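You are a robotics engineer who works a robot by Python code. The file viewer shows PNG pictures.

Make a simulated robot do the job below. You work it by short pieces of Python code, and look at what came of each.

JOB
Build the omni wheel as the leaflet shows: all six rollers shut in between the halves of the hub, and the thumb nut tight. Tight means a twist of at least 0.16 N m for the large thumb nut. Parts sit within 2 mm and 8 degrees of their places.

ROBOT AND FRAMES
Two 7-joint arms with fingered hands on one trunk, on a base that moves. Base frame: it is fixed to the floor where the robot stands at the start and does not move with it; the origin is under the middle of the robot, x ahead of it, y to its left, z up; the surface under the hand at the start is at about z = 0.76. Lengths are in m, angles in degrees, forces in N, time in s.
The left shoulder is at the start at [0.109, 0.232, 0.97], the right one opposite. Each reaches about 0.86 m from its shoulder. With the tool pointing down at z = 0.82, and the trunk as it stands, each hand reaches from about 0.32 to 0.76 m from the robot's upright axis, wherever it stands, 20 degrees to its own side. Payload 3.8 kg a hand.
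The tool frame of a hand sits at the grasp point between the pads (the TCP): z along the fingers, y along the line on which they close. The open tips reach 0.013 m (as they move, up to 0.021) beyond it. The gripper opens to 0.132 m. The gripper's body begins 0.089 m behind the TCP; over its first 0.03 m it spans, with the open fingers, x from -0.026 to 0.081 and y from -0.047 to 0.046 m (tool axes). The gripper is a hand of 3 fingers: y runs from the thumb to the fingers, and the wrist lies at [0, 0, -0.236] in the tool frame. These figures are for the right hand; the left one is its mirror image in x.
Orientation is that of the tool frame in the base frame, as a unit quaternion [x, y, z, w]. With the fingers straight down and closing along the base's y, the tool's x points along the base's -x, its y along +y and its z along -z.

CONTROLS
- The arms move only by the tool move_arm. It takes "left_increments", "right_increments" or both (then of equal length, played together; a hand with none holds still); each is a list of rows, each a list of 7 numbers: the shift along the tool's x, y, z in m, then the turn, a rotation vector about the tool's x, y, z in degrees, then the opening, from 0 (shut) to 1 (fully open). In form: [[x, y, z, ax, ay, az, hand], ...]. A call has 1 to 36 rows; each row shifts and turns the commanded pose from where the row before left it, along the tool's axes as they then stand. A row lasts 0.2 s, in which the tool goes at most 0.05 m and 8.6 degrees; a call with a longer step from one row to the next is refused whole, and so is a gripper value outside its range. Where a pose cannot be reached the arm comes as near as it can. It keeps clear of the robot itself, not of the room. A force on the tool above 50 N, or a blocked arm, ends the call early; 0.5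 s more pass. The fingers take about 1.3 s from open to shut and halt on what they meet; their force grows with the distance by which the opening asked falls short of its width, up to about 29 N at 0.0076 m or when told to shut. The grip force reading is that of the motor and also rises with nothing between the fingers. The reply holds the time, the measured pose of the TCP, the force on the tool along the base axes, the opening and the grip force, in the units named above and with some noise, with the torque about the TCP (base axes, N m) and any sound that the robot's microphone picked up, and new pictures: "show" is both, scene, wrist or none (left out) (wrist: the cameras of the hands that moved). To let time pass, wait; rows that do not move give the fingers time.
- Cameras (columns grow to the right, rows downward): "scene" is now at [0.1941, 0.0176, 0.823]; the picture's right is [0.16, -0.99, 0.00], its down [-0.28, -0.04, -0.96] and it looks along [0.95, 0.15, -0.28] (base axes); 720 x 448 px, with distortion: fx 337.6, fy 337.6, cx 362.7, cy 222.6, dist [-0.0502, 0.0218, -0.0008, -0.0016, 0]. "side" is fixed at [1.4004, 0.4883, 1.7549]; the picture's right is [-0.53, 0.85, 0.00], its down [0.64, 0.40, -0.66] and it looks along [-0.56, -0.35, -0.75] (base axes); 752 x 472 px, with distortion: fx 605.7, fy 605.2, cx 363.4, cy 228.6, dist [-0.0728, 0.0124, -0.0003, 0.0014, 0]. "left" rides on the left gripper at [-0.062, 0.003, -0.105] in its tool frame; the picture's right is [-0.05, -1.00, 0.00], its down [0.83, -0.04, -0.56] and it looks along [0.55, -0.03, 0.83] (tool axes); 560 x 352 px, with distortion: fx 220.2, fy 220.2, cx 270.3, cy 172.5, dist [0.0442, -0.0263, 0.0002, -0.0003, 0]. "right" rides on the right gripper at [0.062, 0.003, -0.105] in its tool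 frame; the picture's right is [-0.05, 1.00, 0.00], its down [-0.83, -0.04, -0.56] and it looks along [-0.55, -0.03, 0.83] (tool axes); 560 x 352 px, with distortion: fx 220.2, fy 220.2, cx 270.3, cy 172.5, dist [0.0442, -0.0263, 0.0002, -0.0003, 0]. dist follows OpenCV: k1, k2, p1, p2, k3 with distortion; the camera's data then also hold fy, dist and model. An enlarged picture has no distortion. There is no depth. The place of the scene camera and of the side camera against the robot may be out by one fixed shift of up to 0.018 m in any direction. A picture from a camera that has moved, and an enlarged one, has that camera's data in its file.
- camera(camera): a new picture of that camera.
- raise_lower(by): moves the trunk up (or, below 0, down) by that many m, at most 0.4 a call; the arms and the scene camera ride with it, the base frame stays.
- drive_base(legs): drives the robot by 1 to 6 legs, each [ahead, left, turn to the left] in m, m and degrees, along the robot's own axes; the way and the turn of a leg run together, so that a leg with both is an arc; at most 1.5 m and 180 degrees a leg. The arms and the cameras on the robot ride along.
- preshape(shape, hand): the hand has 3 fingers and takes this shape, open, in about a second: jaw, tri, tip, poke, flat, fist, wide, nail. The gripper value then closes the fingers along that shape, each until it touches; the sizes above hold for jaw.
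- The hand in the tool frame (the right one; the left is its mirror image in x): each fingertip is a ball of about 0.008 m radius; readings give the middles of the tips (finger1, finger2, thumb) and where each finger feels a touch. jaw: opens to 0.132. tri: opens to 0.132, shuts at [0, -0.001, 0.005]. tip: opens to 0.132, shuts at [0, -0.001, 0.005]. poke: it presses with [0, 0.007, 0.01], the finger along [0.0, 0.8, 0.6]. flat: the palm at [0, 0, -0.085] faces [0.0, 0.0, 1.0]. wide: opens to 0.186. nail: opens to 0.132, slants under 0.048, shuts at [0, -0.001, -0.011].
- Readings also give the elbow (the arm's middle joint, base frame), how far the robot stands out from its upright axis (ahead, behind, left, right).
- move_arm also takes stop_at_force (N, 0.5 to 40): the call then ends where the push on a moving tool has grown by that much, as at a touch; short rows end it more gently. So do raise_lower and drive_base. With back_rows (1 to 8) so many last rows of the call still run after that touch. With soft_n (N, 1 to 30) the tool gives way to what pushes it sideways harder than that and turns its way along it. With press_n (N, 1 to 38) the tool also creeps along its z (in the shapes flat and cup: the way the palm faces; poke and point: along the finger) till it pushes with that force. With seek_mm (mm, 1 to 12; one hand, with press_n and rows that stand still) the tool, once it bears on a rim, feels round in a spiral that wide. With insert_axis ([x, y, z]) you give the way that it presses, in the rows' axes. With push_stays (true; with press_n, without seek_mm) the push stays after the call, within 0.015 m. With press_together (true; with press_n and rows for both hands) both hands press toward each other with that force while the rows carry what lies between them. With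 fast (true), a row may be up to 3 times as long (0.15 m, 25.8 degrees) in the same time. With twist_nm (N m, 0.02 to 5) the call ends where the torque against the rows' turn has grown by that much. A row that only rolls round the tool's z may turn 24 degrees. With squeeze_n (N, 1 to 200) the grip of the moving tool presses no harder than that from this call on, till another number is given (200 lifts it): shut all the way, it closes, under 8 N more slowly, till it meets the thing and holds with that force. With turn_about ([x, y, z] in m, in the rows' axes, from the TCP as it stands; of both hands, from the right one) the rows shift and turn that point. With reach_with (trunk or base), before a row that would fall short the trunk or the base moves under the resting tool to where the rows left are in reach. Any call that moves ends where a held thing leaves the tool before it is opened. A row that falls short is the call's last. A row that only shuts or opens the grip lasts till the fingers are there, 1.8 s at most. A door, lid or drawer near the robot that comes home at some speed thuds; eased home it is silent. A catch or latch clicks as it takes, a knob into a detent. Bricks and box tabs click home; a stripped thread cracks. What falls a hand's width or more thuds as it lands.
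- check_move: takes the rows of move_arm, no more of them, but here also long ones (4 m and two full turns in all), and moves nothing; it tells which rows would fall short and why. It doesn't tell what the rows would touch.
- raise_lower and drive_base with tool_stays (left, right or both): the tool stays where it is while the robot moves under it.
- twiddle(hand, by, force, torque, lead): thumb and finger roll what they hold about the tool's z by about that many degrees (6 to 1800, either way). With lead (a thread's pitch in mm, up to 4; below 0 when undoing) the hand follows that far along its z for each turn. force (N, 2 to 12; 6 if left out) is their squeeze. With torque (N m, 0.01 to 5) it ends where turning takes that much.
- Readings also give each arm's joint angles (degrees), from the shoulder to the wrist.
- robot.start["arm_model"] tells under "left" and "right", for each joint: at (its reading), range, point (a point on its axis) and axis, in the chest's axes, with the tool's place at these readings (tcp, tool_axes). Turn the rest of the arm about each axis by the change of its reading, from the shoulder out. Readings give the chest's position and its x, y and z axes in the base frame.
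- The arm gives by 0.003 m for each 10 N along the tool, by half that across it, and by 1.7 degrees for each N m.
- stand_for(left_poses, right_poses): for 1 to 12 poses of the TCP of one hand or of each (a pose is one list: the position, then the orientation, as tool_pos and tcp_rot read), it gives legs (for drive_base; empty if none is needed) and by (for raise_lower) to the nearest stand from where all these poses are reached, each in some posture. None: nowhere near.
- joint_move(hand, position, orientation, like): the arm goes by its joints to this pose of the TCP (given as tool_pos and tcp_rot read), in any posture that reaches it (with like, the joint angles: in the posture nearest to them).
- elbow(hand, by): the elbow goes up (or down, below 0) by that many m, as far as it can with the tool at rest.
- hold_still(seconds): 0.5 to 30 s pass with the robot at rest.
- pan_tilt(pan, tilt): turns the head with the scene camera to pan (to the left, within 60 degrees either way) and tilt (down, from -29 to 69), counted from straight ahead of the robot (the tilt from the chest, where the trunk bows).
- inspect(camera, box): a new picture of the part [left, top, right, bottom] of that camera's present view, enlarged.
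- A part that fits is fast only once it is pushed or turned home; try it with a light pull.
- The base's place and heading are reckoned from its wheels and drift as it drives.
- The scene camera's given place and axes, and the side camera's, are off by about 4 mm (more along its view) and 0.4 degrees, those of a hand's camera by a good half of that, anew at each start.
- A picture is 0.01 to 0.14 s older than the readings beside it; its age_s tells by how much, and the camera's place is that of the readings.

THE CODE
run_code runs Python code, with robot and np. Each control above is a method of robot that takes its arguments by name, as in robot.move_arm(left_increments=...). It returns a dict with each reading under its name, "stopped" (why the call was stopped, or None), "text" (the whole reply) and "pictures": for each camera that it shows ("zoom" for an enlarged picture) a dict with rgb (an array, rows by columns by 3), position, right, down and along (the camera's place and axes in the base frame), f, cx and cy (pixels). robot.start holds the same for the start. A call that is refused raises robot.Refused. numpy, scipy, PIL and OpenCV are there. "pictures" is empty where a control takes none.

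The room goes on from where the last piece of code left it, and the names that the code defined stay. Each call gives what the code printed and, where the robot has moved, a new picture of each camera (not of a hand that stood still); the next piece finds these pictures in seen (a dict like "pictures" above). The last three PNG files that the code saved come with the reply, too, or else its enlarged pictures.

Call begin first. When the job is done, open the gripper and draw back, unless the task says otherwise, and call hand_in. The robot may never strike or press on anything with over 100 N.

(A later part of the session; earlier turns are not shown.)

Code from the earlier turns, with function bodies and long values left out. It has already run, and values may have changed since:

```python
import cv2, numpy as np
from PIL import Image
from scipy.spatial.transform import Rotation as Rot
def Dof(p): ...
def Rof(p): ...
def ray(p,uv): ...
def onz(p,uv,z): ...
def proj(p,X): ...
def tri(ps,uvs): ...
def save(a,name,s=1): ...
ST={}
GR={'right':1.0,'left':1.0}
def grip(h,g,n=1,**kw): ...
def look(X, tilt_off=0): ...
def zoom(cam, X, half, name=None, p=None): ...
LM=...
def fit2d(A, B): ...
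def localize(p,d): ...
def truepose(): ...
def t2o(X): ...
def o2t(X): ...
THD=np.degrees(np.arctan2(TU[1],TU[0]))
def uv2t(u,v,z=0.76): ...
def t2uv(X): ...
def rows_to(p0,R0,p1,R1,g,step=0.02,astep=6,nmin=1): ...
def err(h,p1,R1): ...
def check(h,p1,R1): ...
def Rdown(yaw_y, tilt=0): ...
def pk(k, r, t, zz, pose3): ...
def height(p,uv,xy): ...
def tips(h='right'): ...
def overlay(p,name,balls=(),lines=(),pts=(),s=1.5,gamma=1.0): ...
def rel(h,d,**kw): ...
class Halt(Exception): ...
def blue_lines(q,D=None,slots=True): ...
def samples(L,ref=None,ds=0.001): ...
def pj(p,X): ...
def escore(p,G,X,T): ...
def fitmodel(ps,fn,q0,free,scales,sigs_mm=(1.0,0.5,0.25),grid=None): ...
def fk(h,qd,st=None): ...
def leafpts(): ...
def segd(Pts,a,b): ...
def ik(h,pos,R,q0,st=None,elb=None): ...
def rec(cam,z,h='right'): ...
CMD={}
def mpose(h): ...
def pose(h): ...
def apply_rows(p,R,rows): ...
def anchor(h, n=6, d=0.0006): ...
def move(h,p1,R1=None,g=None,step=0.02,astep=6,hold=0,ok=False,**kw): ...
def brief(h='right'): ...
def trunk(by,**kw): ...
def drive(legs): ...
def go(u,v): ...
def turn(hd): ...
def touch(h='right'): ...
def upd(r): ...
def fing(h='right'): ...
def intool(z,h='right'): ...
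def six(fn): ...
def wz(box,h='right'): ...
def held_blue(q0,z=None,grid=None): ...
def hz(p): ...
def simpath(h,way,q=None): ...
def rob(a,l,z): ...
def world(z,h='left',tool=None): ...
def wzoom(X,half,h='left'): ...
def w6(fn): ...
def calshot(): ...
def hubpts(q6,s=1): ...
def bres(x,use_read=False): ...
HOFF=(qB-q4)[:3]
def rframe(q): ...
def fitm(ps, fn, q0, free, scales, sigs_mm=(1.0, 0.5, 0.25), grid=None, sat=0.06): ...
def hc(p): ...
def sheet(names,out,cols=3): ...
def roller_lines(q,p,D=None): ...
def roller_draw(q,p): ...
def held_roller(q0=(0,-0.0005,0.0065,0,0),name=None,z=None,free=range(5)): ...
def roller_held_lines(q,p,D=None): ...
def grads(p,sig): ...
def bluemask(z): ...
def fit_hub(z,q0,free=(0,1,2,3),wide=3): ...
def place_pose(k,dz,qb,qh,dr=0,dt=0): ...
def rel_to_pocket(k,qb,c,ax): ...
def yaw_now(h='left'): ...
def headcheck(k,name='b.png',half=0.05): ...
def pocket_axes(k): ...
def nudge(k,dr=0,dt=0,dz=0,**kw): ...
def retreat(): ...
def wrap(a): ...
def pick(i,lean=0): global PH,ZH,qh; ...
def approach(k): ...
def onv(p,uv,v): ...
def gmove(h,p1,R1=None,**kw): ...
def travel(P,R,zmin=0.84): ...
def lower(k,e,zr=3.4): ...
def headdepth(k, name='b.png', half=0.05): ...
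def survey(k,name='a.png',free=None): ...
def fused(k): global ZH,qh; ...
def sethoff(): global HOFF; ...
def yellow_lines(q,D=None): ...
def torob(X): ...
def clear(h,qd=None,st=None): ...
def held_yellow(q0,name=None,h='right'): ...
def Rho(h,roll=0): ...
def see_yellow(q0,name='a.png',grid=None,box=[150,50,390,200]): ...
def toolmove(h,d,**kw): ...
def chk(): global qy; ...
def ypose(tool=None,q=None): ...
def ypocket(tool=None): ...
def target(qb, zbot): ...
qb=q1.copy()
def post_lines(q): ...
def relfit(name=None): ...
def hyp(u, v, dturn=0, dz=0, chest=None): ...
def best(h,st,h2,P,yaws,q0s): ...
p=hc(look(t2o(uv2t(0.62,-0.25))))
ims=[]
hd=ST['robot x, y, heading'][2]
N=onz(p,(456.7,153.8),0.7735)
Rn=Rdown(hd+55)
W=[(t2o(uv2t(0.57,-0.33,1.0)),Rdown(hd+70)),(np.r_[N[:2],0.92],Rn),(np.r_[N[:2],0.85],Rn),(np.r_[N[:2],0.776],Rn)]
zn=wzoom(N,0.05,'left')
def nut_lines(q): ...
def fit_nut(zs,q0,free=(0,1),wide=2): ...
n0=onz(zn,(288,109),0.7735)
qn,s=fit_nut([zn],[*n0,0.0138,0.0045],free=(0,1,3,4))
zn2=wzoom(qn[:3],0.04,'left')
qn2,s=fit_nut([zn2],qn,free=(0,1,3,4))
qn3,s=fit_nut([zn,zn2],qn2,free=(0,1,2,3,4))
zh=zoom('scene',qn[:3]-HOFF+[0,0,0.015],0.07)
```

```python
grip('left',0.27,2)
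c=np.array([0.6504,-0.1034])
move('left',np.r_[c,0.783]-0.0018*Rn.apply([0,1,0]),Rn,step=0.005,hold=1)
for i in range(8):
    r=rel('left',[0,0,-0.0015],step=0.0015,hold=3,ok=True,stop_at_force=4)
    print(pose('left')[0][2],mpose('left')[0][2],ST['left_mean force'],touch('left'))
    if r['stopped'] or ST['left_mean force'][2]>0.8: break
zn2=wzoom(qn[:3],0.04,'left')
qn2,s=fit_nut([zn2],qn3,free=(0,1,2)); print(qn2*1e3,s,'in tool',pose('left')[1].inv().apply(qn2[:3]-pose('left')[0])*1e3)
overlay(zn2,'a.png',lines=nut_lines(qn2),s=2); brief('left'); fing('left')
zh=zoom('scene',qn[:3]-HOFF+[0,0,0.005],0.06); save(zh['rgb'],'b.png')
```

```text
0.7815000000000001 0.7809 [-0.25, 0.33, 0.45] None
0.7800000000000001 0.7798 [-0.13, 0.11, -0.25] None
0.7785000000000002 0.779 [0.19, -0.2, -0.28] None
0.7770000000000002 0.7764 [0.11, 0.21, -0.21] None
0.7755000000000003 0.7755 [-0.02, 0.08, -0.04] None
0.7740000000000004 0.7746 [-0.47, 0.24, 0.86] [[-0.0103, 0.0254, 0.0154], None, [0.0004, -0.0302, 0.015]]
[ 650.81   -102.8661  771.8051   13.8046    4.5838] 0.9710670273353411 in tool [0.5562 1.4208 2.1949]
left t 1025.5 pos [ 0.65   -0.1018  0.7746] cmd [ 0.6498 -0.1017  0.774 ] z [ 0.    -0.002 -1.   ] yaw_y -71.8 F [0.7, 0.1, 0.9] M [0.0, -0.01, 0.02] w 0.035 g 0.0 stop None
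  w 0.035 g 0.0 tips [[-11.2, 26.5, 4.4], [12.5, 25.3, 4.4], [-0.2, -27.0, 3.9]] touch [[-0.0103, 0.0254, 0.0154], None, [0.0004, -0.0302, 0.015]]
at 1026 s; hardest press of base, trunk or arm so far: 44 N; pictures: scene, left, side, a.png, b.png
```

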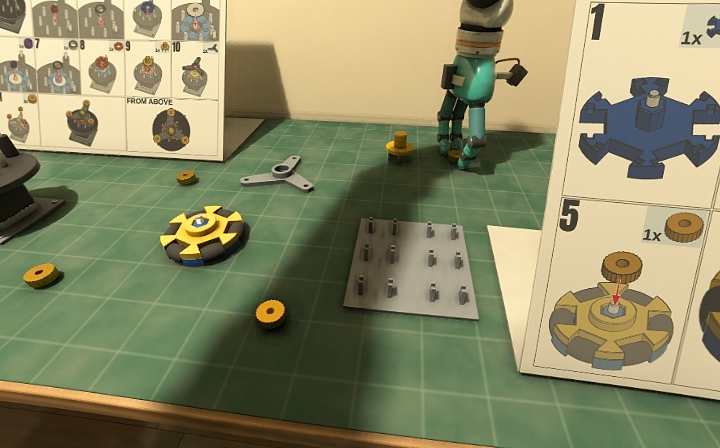

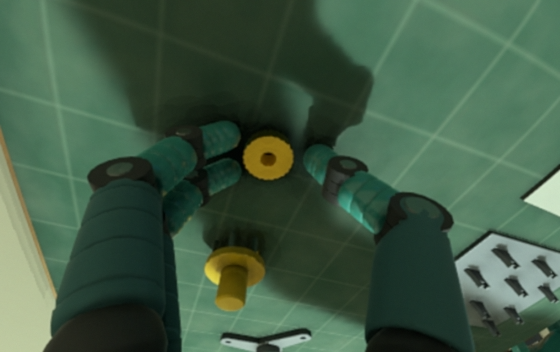

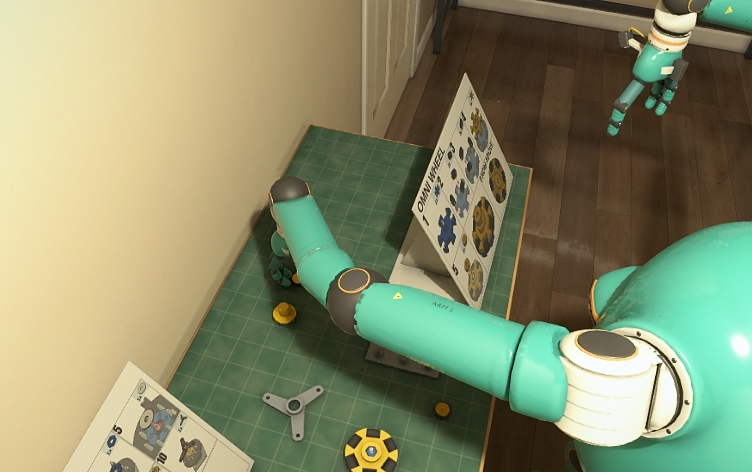

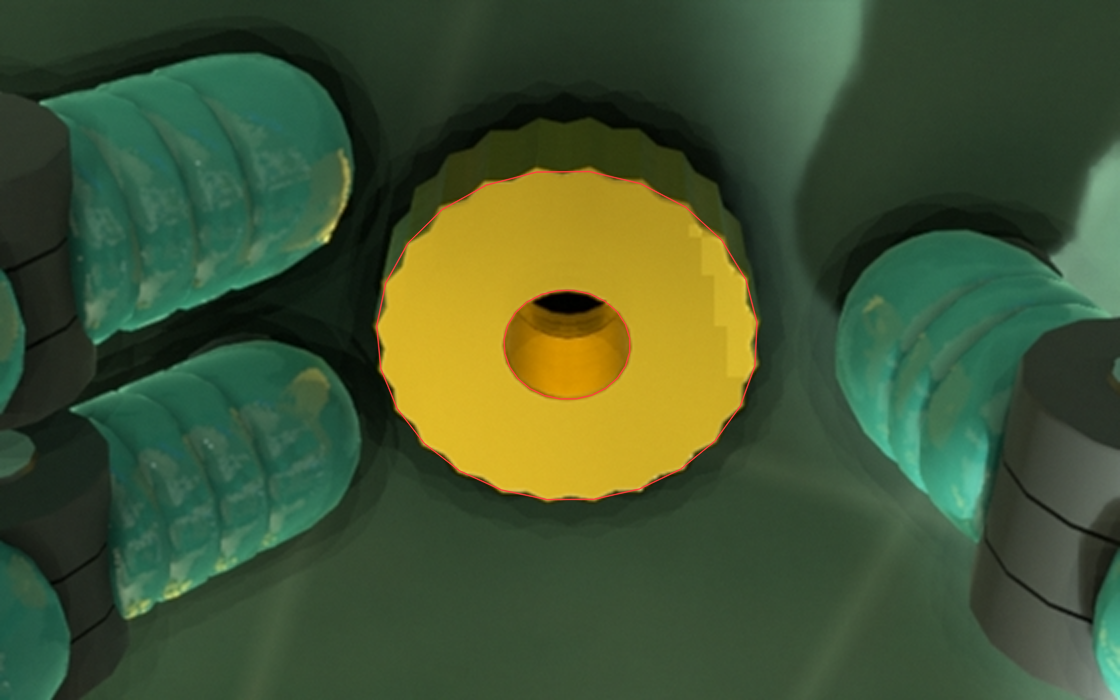

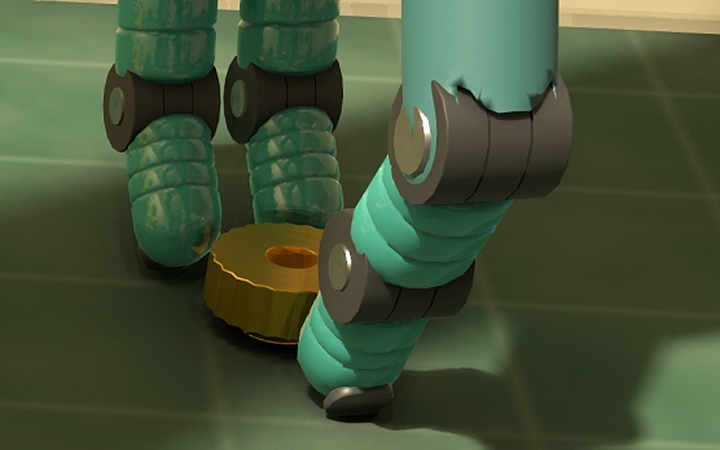

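```python
grip('left',0.12,1,squeeze_n=8); grip('left',0.12,3); fing('left')
def nut6(q):
    t=np.linspace(0,2*np.pi,25); R=Rot.from_rotvec([q[3],q[4],0])
    L=[np.c_[r*np.cos(t),r*np.sin(t),0*t] for r in (0.0138,0.00458)]
    return [R.apply(l)+q[:3] for l in L]
def held_nut(q0,name=None,h='left'):
    z=intool(wz([215,115,325,195],h),h)
    g=np.arange(-2,2.1,1)
    q,s=fitmodel([z],nut6,q0,[0,1,2],[1e-3]*3,sigs_mm=(0.6,0.3),grid=[g,g,[0]])
    q,s=fitmodel([z],nut6,q,range(5),[1e-3,1e-3,1e-3,0.05,0.05],sigs_mm=(0.3,0.2,0.2))
    print('t',ST['time_s'],'nut in',h,(q[:3]*1e3).round(2),np.degrees(q[3:]).round(1),'s %.2f'%s,'w',ST[h+'_width'],'g',ST[h+'_grip_force'])
    if name: overlay(z,name,lines=nut6(q),s=1.5)
    return q
qk=held_nut([0,0.0015,0.0022,0,0])
rel('left',[0,0,0.006],step=0.002,hold=3); fing('left')
qk=held_nut(qk,'a.png')
upd(robot.hold_still(seconds=3)); qk=held_nut(qk); fing('left')
zh=zoom('scene',qn[:3]-HOFF+[0,0,0.005],0.06); save(zh['rgb'],'b.png')
```

```text
w 0.0216 g 8.1 tips [[-12.2, 18.9, 4.2], [11.8, 18.6, 4.8], [-0.7, -18.1, 4.2]] touch [[-0.0077, 0.0132, 0.0056], [0.0073, 0.0128, 0.0057], [0.0003, -0.0128, 0.0044]]
t 1027.0 nut in left [1.01 1.37 2.42] [1.2 1.7] s 0.78 w 0.0216 g 8.1
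  w 0.0215 g 8.1 tips [[-12.2, 18.9, 4.2], [11.8, 18.6, 4.8], [-0.7, -18.1, 4.2]] touch [[-0.0076, 0.0126, 0.0048], [0.0084, 0.0138, 0.0049], [-0.0004, -0.0114, 0.0036]]
t 1028.5 nut in left [0.91 1.35 2.25] [0.9 1.7] s 0.74 w 0.0215 g 8.1
t 1031.5 nut in left [0.92 1.35 2.27] [0.9 1.7] s 0.75 w 0.0215 g 8.1
  w 0.0215 g 8.1 tips [[-12.2, 18.9, 4.2], [11.8, 18.6, 4.8], [-0.7, -18.1, 4.2]] touch [[-0.0078, 0.0124, 0.005], [0.0079, 0.0128, 0.0049], [0.0, -0.0121, 0.0043]]
at 1032 s; hardest press of base, trunk or arm so far: 44 N; pictures: scene, left, side, a.png, b.png
```

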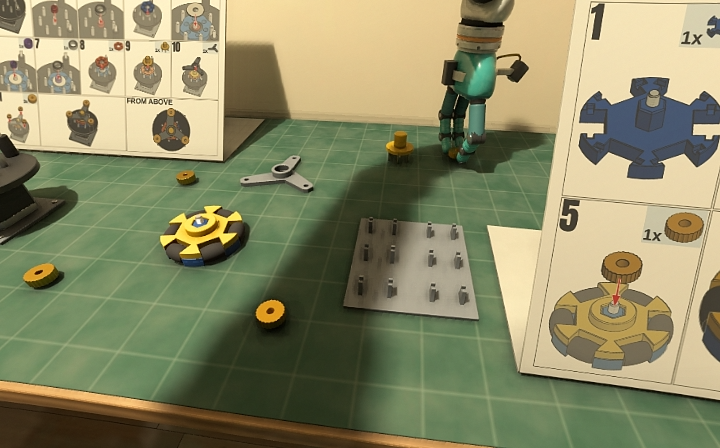

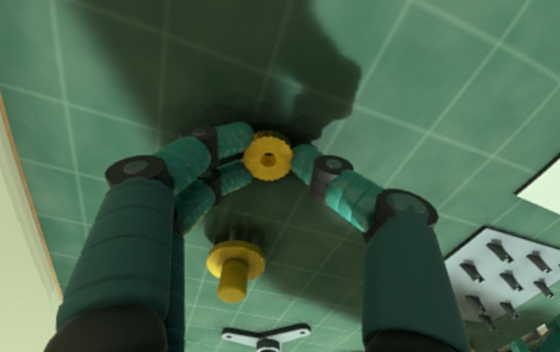

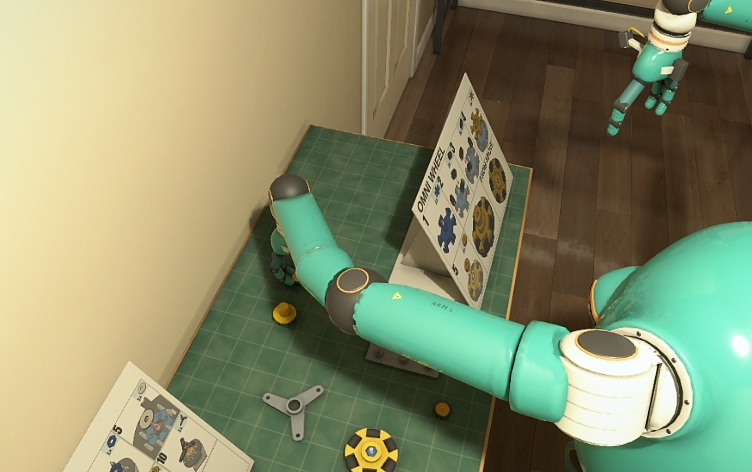

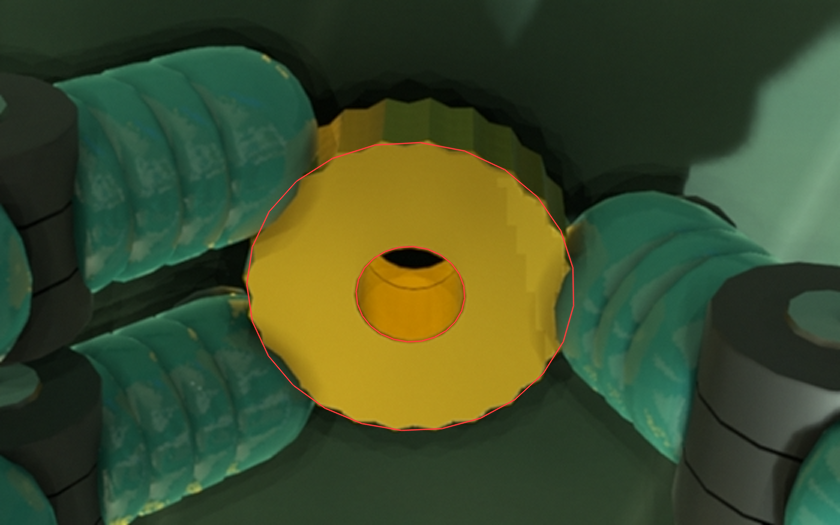

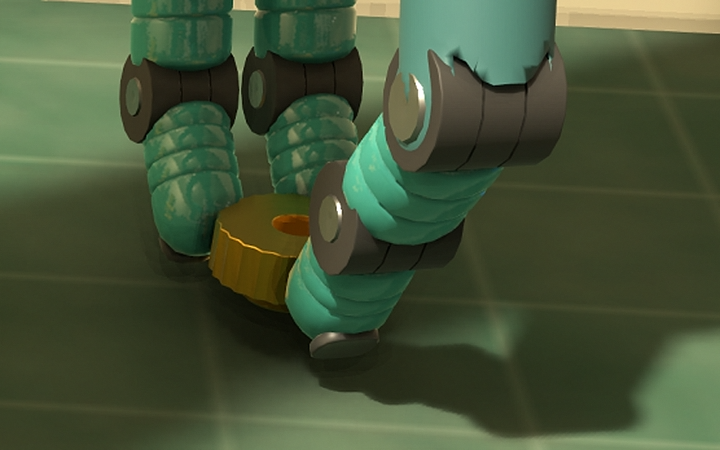

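```python
rel('left',[0,0,0.02],step=0.004); gmove('left',np.r_[pose('left')[0][:2],0.835],step=0.008); qk=held_nut(qk)
ph=hc(look(t2o(np.array(LM['hub']))))
H0=t2o(np.array(LM['hub']))
zh=hc(zoom('scene',H0-HOFF+[0,0,-0.015],0.07))
a0=qb[3]  # last pocket angle
g=np.arange(-8,8.1,1)
qh,s=fitmodel([zh],yellow_lines,[H0[0],H0[1],0.7717,a0],[0,1,3],[1e-3,1e-3,np.radians(1.5)],sigs_mm=(0.8,0.4,0.25),grid=[g,g,[-2,0,2]])
print(qh[:3],np.degrees(qh[3]),s); overlay(zh,'a.png',lines=yellow_lines(qh),s=1.5)
W=[(t2o(uv2t(0.53,-0.33,0.84)),Rdown(hd+70)),(t2o(uv2t(0.65,-0.25,0.84)),Rdown(hd+100)),(np.r_[qh[:2],0.84],Rdown(hd+130)),(np.r_[qh[:2],0.80],Rdown(hd+130))]
simpath('left',W)
```

```text
min clearance 0.111
t 1035.3 nut in left [1.17 0.67 2.54] [ 0.1 -0.1] s 0.82 w 0.0212 g 8.1
[0.9589 0.1471 0.7717] 12.647527845999818 0.8496951941951144
 -> [ 0.53 -0.33  0.84] err 0.0 clear 0.111 [ 72.  66. -60.  90. -97.  84. -72.] elbow [ 0.81 -0.23  1.11]
 -> [ 0.65 -0.25  0.84] err 0.0 clear 0.111 [ 58.  90. -58. 120. -96.  73. -34.] elbow [ 0.93 -0.19  1.16]
 -> [ 0.78  -0.175  0.84 ] err 0.0 clear 0.183 [ 46. 118. -66. 139. -98.  49.  -7.] elbow [ 0.99 -0.11  1.28]
 -> [ 0.78  -0.175  0.8  ] err 0.0 clear 0.267 [  43.  111.  -69.  136. -106.   47.   -3.] elbow [ 0.99 -0.13  1.24]
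at 1036 s; hardest press of base, trunk or arm so far: 44 N; pictures: scene, left, side, a.png
```

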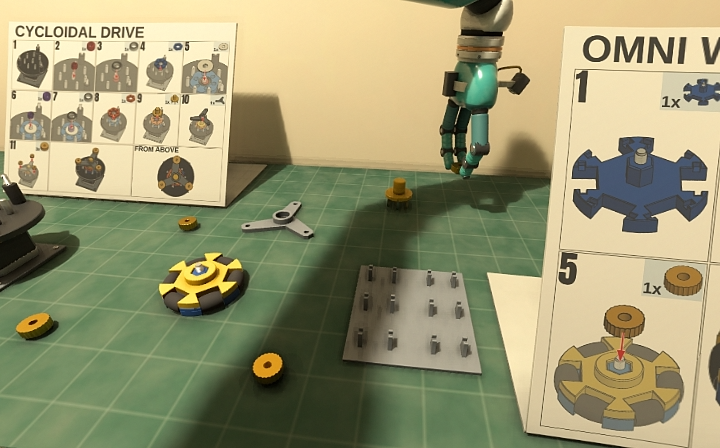

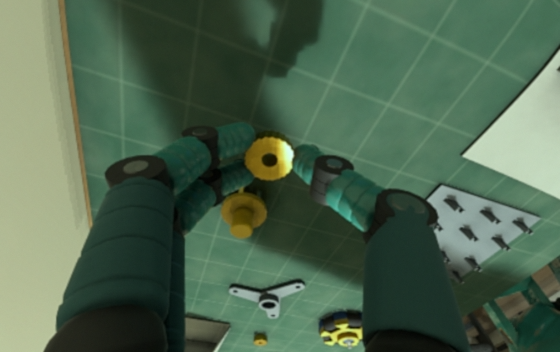

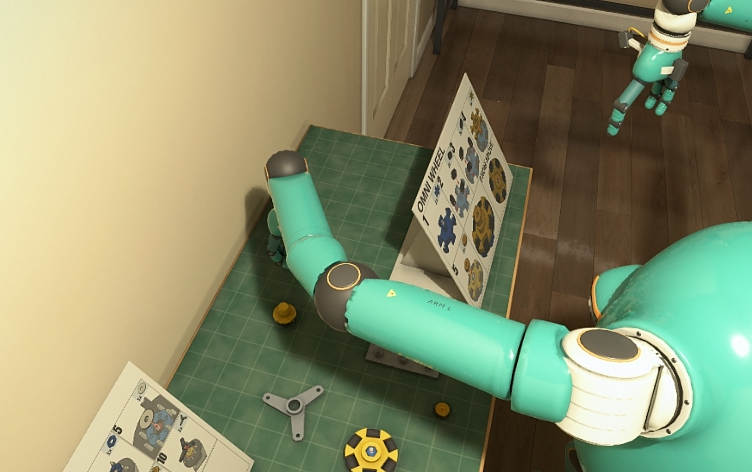

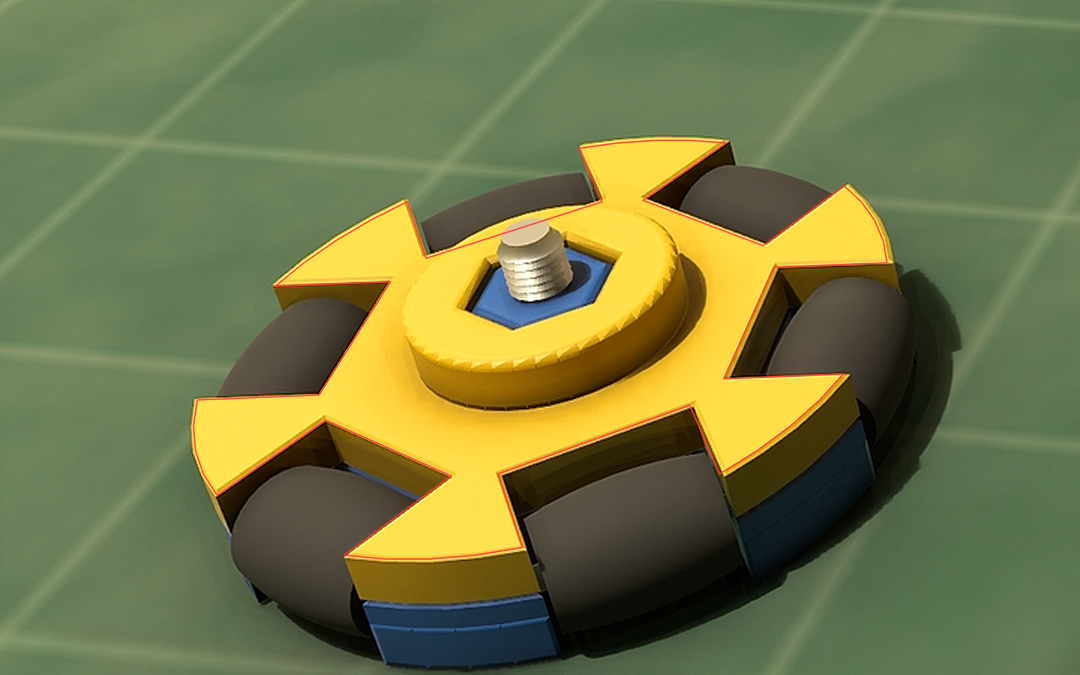

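```python
def nchk(name=None):
    global qk
    qk=held_nut(qk,name); assert qk[2]<0.0042 and ST['left_width']>0.019
nchk()
for P,R in W[:2]:
    gmove('left',P,R,step=0.008,astep=3,seg=0.06); nchk(); 
print(ST['left_joint angles'])
gmove('left',np.r_[qh[:2],0.83],Rdown(hd+130),step=0.008,astep=3,seg=0.06,hold=1); nchk('b.png'); brief('left'); print(ST['left_joint angles'])
```

```text
t 1036.3 nut in left [1.24 0.7  2.7 ] [0.2 0.1] s 0.82 w 0.0212 g 8.6
min clearance 0.111
t 1039.9 nut in left [1.48 0.66 3.26] [0.7 0.5] s 0.89 w 0.0212 g 8.4
min clearance 0.113
t 1045.2 nut in left [1.36 1.14 3.51] [1.8 2. ] s 0.88 w 0.0211 g 8.9
[56.9, 89.5, -56.0, 119.7, -96.3, 73.8, -33.8]
min clearance 0.194
t 1050.8 nut in left [1.45 1.01 3.67] [1.7 2.5] s 0.71 w 0.021 g 7.6
left t 1050.8 pos [0.9609 0.1472 0.829 ] cmd [0.9589 0.1471 0.83  ] z [ 0.  0. -1.] yaw_y 3.1 F [1.2, -0.7, -0.3] M [-0.02, -0.02, -0.04] w 0.021 g 7.6 stop None
[39.5, 116.4, -62.1, 138.2, -99.9, 47.4, -6.0]
at 1051 s; hardest press of base, trunk or arm so far: 44 N; pictures: scene, left, side, b.png
```

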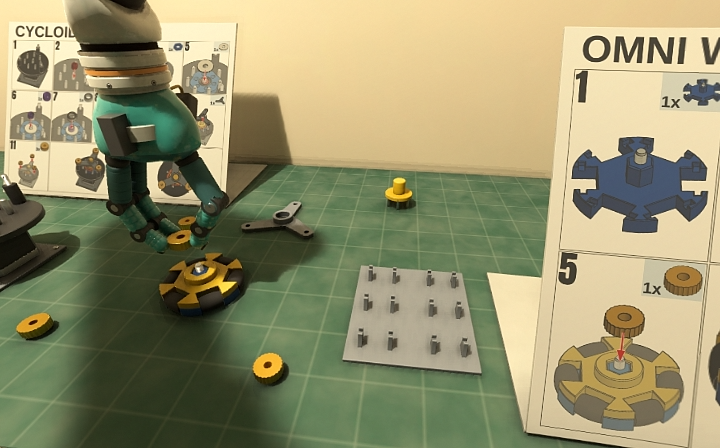

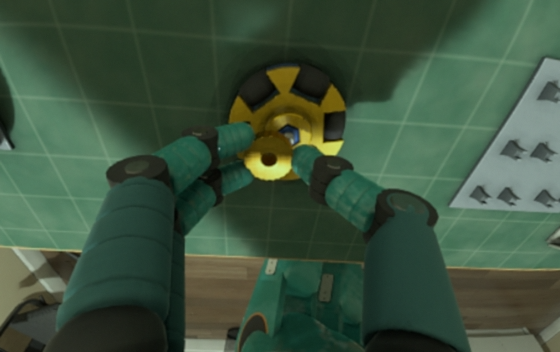

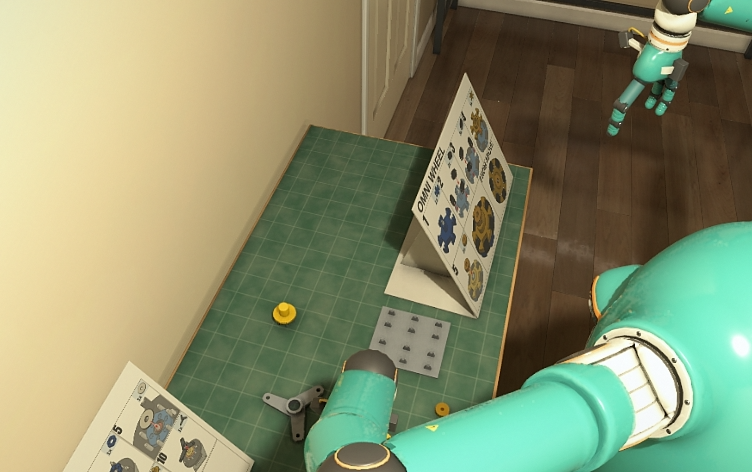

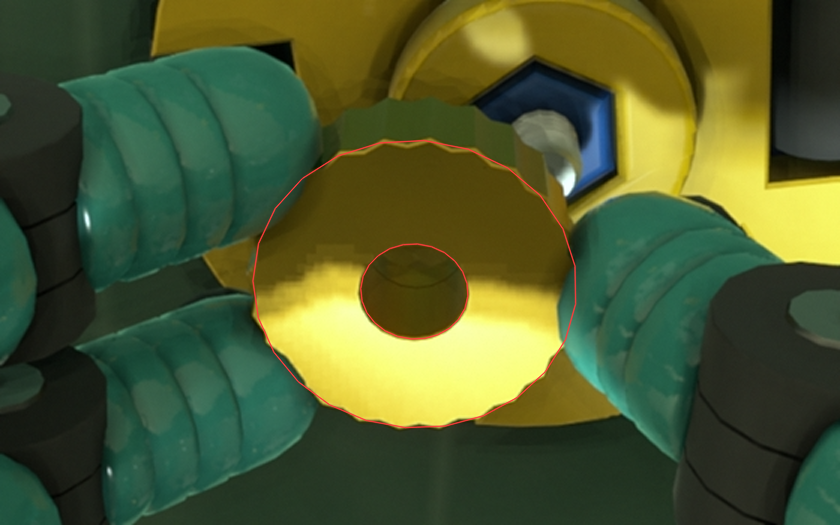

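```python
zw=wz([205,45,375,195],'left'); zw=world(zw,'left')
g=np.arange(-4,4.1,1)
p_,R_=pose('left')
c0=p_+R_.apply([0,-0.0145,0])
qw,s=fitmodel([zw],yellow_lines,[c0[0],c0[1],0.7717,qh[3]],[0,1,3],[1e-3,1e-3,np.radians(1.5)],sigs_mm=(0.8,0.4,0.25),grid=[g,g,[-1,0,1]])
print(qw[:3],np.degrees(qw[3]),s,'in tool',R_.inv().apply(qw[:3]-p_)*1e3)
qw2,s=fitmodel([zw],yellow_lines,qw,[0,1,2,3],[1e-3,1e-3,1e-3,np.radians(1.5)],sigs_mm=(0.3,0.2))
print(qw2[:3],np.degrees(qw2[3]),s,'in tool',R_.inv().apply(qw2[:3]-p_)*1e3)
def pl(q): return post_lines([q[0],q[1],q[2]-0.0105,q[3]])
overlay(zw,'a.png',lines=yellow_lines(qw)+pl(qw),s=2,gamma=0.8)
```

```text
[0.9462 0.1508 0.7717] 13.394936631693355 0.5604920776873733 in tool [  4.3999 -12.5006  58.3   ]
[0.9466 0.1503 0.7738] 13.268696274488146 0.6360836451952774 in tool [  3.8595 -12.0991  56.1999]
at 1051 s; hardest press of base, trunk or arm so far: 44 N; pictures: a.png
```

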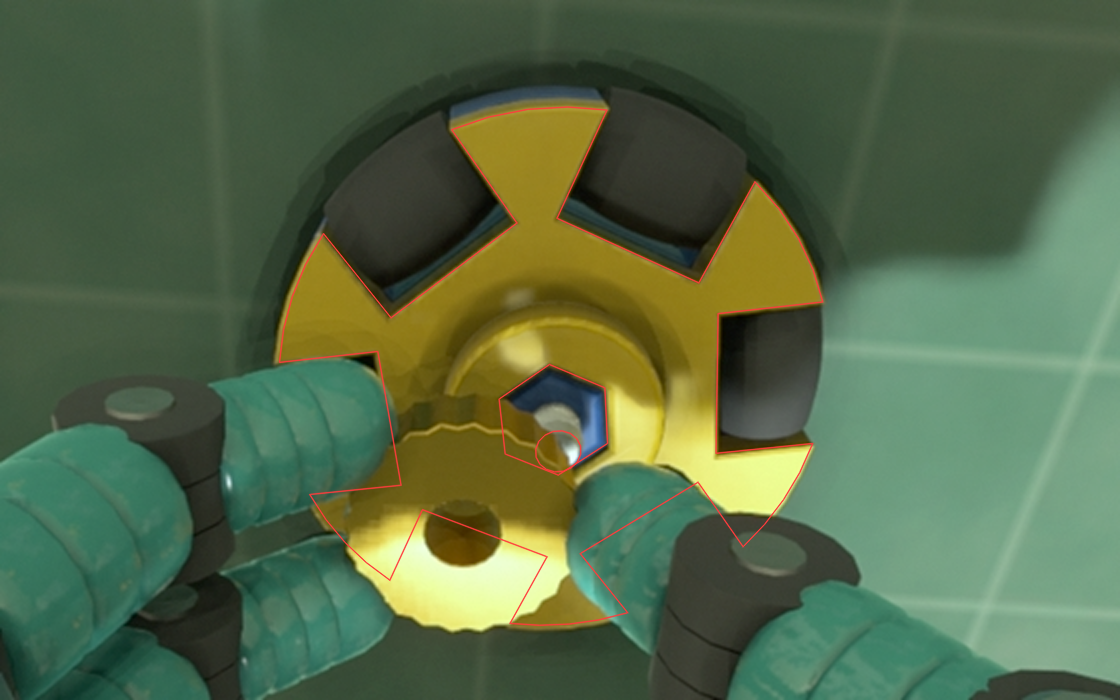

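```python
toolmove('left',[0.0024,-0.0131,0.0],step=0.007) if False else None
p_,R_=pose('left'); move('left',p_+R_.apply([0.0024,-0.0131,0.012]),R_,step=0.005,hold=1)
def wheel_in_tool(q0,name=None,h='left'):
    zw=world(wz([190,55,360,205],h),h); g=np.arange(-2,2.1,1); p_,R_=pose(h)
    q,s=fitmodel([zw],yellow_lines,q0,[0,1,3],[1e-3,1e-3,np.radians(1.5)],sigs_mm=(0.8,0.4),grid=[g,g,[-1,0,1]])
    q,s=fitmodel([zw],yellow_lines,q,[0,1,2,3],[1e-3,1e-3,1e-3,np.radians(1.5)],sigs_mm=(0.3,0.2))
    print('wheel',q[:3],np.degrees(q[3]).round(2),'s %.2f'%s,'in tool',(R_.inv().apply(q[:3]-p_)*1e3).round(2))
    if name: overlay(zw,name,lines=yellow_lines(q)+pl(q),s=2,gamma=0.8)
    return q
qk=held_nut(qk); qw=wheel_in_tool(qw2,'a.png'); brief('left')
zh=robot.inspect(camera='scene',box=[150,225,255,305])['pictures']['zoom']; overlay(zh,'b.png',s=1.5,gamma=0.8)
```

```text
t 1051.9 nut in left [1.34 1.02 3.47] [1.3 2.4] s 0.69 w 0.021 g 8.2
wheel [0.9465 0.1509 0.7734] 13.25 s 0.59 in tool [ 2.11  0.88 44.62]
left t 1051.9 pos [0.9464 0.1477 0.8159] cmd [0.9457 0.1488 0.818 ] z [ 0.  0. -1.] yaw_y 3.1 F [0.0, -0.3, -0.9] M [0.02, 0.02, -0.02] w 0.021 g 8.2 stop None
at 1052 s; hardest press of base, trunk or arm so far: 44 N; pictures: scene, left, side, a.png, b.png
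```

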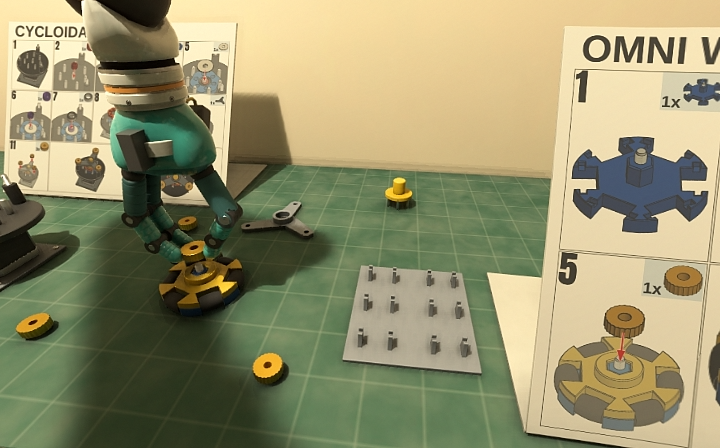

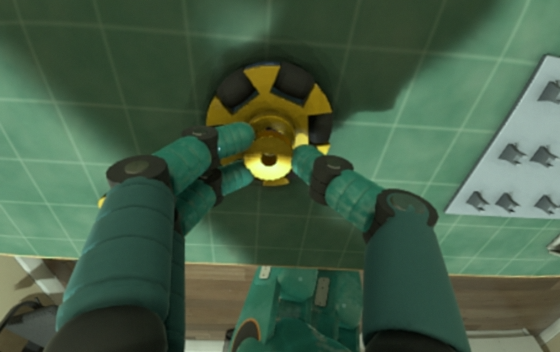

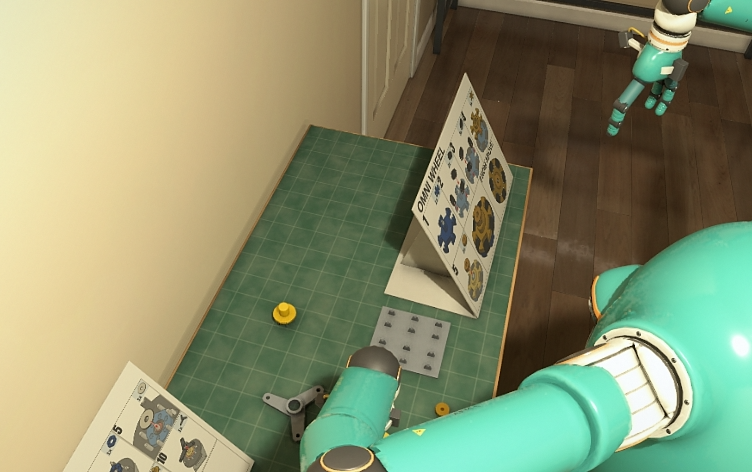

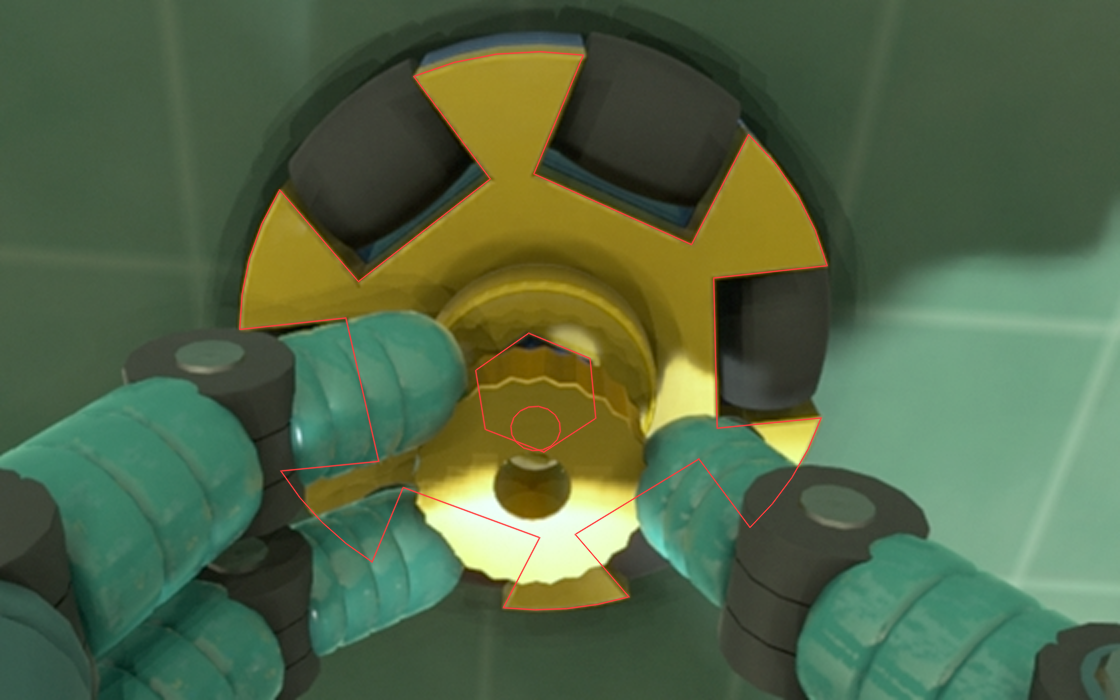

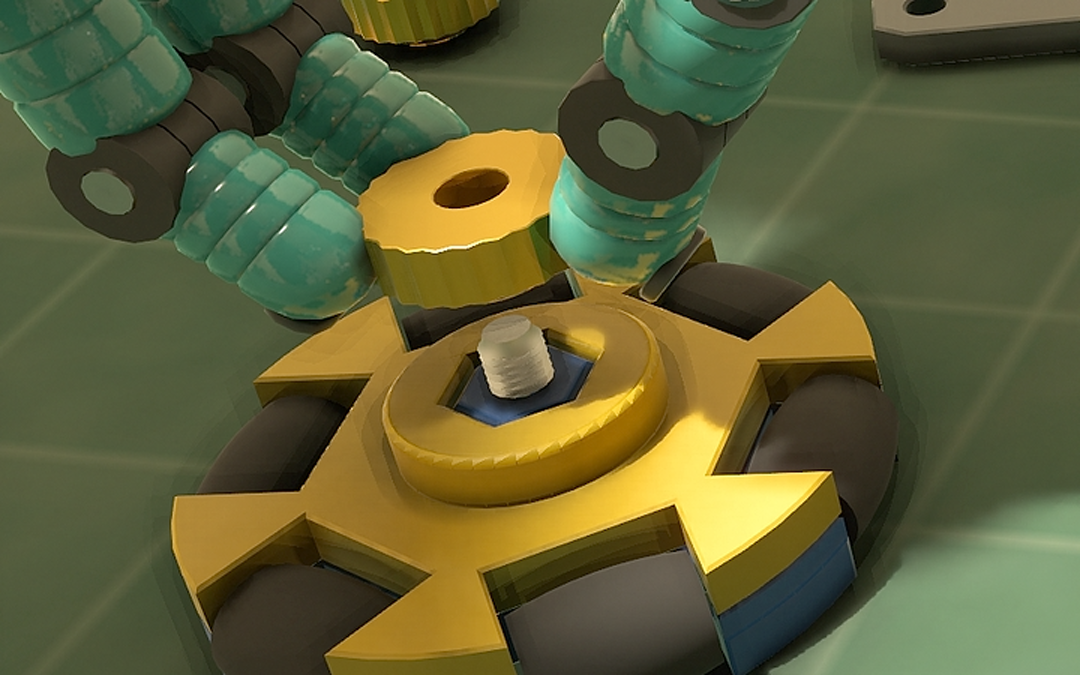

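```python
p_,R_=pose('left'); move('left',p_+R_.apply([0.0004,0,0.003]),R_,step=0.002,hold=1)
for i in range(8):
    r=rel('left',[0,0,-0.001],step=0.001,hold=3,ok=True,stop_at_force=5)
    print(pose('left')[0][2].round(4),mpose('left')[0][2],ST['left_mean force'],ST['left_width'])
    if r['stopped'] or ST['left_mean force'][2]>1.3: break
qk=held_nut(qk); qw=wheel_in_tool(qw,'a.png'); brief('left')
zh=robot.inspect(camera='scene',box=[150,225,255,305])['pictures']['zoom']; overlay(zh,'b.png',s=1.5,gamma=0.8)
```

```text
0.814 0.8135 [-0.33, 0.1, -0.59] 0.021
0.813 0.8128 [-0.29, 0.03, -0.48] 0.021
0.812 0.8111 [-0.17, -0.09, -0.32] 0.0207
0.811 0.8112 [0.06, -0.2, -0.7] 0.0207
0.81 0.8112 [-0.09, -0.26, -0.66] 0.0207
0.809 0.8089 [-0.28, -0.24, 1.13] 0.0207
0.808 0.8084 [0.32, -0.51, 2.86] 0.0208
t 1061.3 nut in left [1.42 0.48 3.06] [-0.2  2.5] s 0.71 w 0.0208 g 7.8
wheel [0.9466 0.1512 0.772 ] 13.13 s 0.55 in tool [ 1.96  1.04 36.05]
left t 1061.3 pos [0.9464 0.1479 0.8084] cmd [0.9457 0.1491 0.808 ] z [ 0.  0. -1.] yaw_y 3.1 F [-0.1, 0.1, 2.2] M [0.01, 0.02, -0.04] w 0.0208 g 7.8 stop None
at 1061 s; hardest press of base, trunk or arm so far: 44 N; pictures: scene, left, side, a.png, b.png
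```

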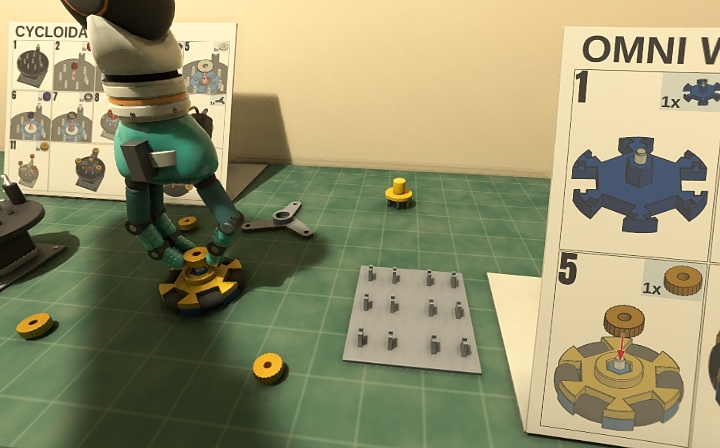

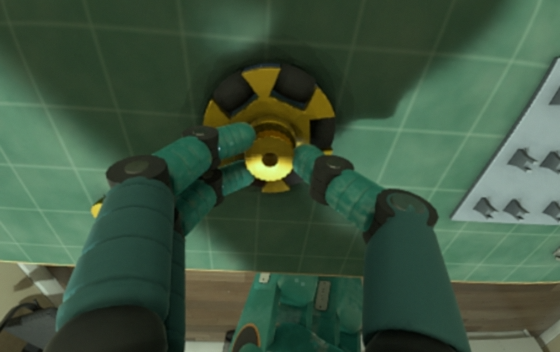

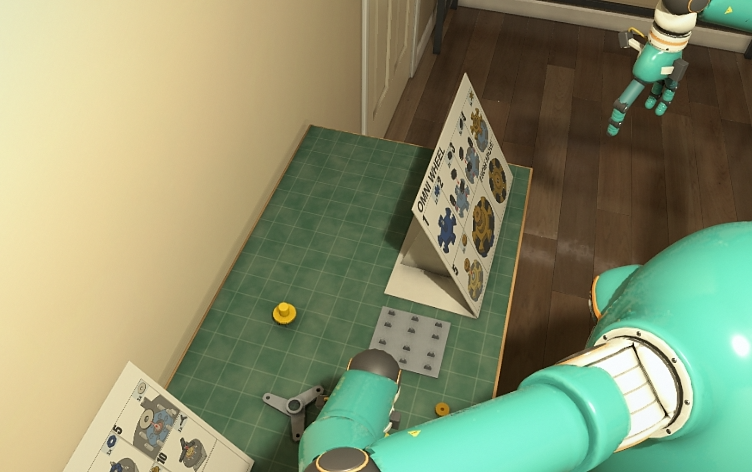

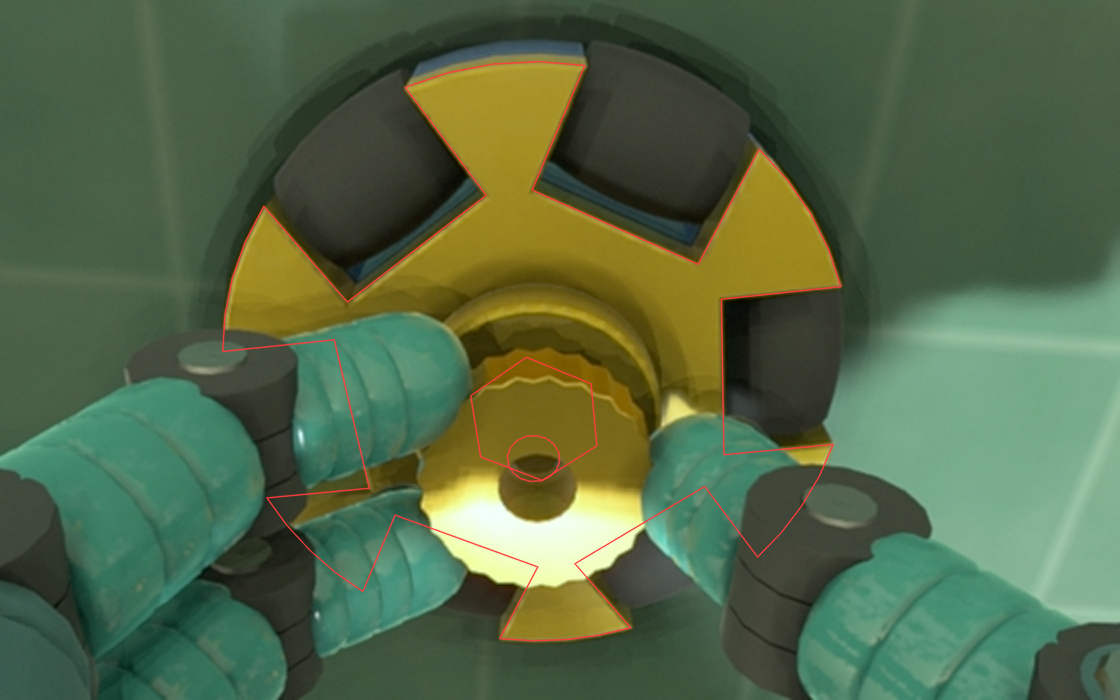

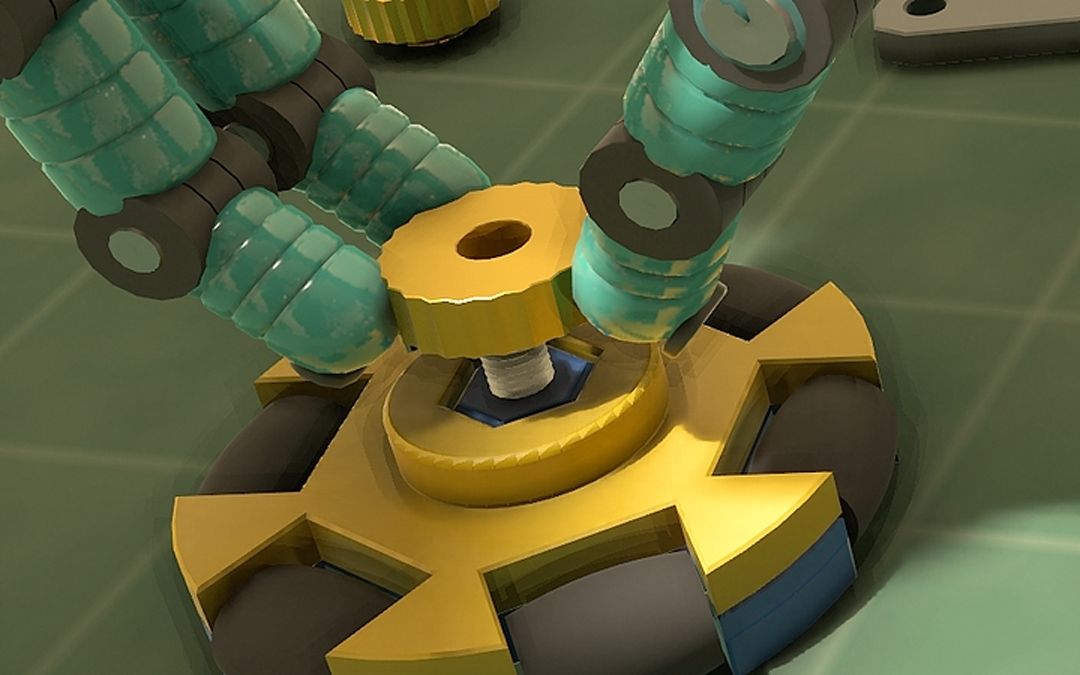

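```python
AX=np.array([0.0017,0.0008,0])
def spin(h,deg,per=8,lead=0,hold=2,ax=None,**kw):
    ax=AX if ax is None else ax
    n=int(np.ceil(abs(deg)/per)); a=deg/n
    d=ax-Rot.from_euler('z',a,degrees=True).apply(ax)+[0,0,lead*1e-3*a/360]
    rows=[[*map(float,d),0,0,float(a),GR[h]]]*n+[[0,0,0,0,0,0,GR[h]]]*hold
    CMD[h]=None
    for i in range(0,len(rows),36):
        r=upd(robot.move_arm(**{h+'_increments':rows[i:i+36]},**kw))
        if r['stopped']: print('STOPPED',r['stopped']); break
    p,R=mpose(h); print('t',ST['time_s'],'pos',p,'yaw %.1f'%yaw_now(h),'j7',ST[h+'_joint angles'][6],'F',ST.get(h+'_mean force'),'M',ST[h+'_moment'],'w',ST[h+'_width'], 'heard' if 'heard' in r else '', r.get('heard',''))
    return r
def status(name=None):
    global qk,qw
    qk=held_nut(qk); qw=wheel_in_tool(qw,name)
    w=pose('left')[1].inv().apply(qw[:3]-pose('left')[0]); print('   nut top over yellow bottom: %.2f mm'%((w[2]-qk[2])*1e3))
r=spin('left',-140,press_n=2,twist_nm=0.1); print(r['text'][:900]); status('a.png')
zh=robot.inspect(camera='scene',box=[150,225,255,305])['pictures']['zoom']; overlay(zh,'b.png',s=1.5,gamma=0.8)
```

```text
STOPPED stopped in row 19 (left hand): the torque grew by the amount asked; the commanded pose is now the measured one
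t 1068.3 pos [0.948  0.1502 0.8062] yaw 143.0 j7 138.8 F [0.32, -0.51, 2.86] M [0.01, 0.04, -0.08] w 0.0218  
time_s: 1068.3
left_tool_pos: [0.948, 0.1502, 0.8062]
left_tcp_rot: [-0.446, 0.895, -0.001, 0.001]
left_ft_force: [-0.6, 0.1, -0.1]
left_moment: [0.01, 0.04, -0.08]
left_width: 0.0218
left_grip_force: 8.0
left_shape: tip
left_fingertips: [[-0.0118, 0.0172, 0.0043], [0.012, 0.0179, 0.0054], [0.0004, -0.0188, 0.0041]]
left_touch: [[-0.0069, 0.0128, 0.0036], [0.0081, 0.0136, 0.0053], [0.0, -0.0125, 0.0042]]
left_joint angles: [34.5, 110.4, -57.9, 137.0, -105.4, 49.6, 138.8]
left_elbow: [1.1634, 0.1965, 1.2392]
right_tool_pos: [0.3572, 0.4385, 1.1111]
right_tcp_rot: [-0.449, 0.893, 0.0, -0.003]
right_ft_force: [0.5, -0.3, -0.5]
right_moment: [-0.02, 0.02, -0.01]
right_width: 0.0964
right_grip_force: 0.2
right_shape: jaw
right_fingertips: [[0.012, 0.0585, 0.0054], [-0.0129, 0.0571, 0.0053], [-0.0008, -0.0605, 0.0038]]
right_joint angles: [102.2, 82.9, -53.1, 119.7, -64.4, 105.3, -24.0]
right_
t 1068.3 nut in left [2.42 0.99 1.6 ] [-1.3  1. ] s 0.82 w 0.0218 g 8.0
wheel [0.9471 0.15   0.7715] 13.52 s 0.14 in tool [ 0.73  0.75 34.68]
   nut top over yellow bottom: 33.09 mm
at 1068 s; hardest press of base, trunk or arm so far: 44 N; pictures: scene, left, side, a.png, b.png
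```

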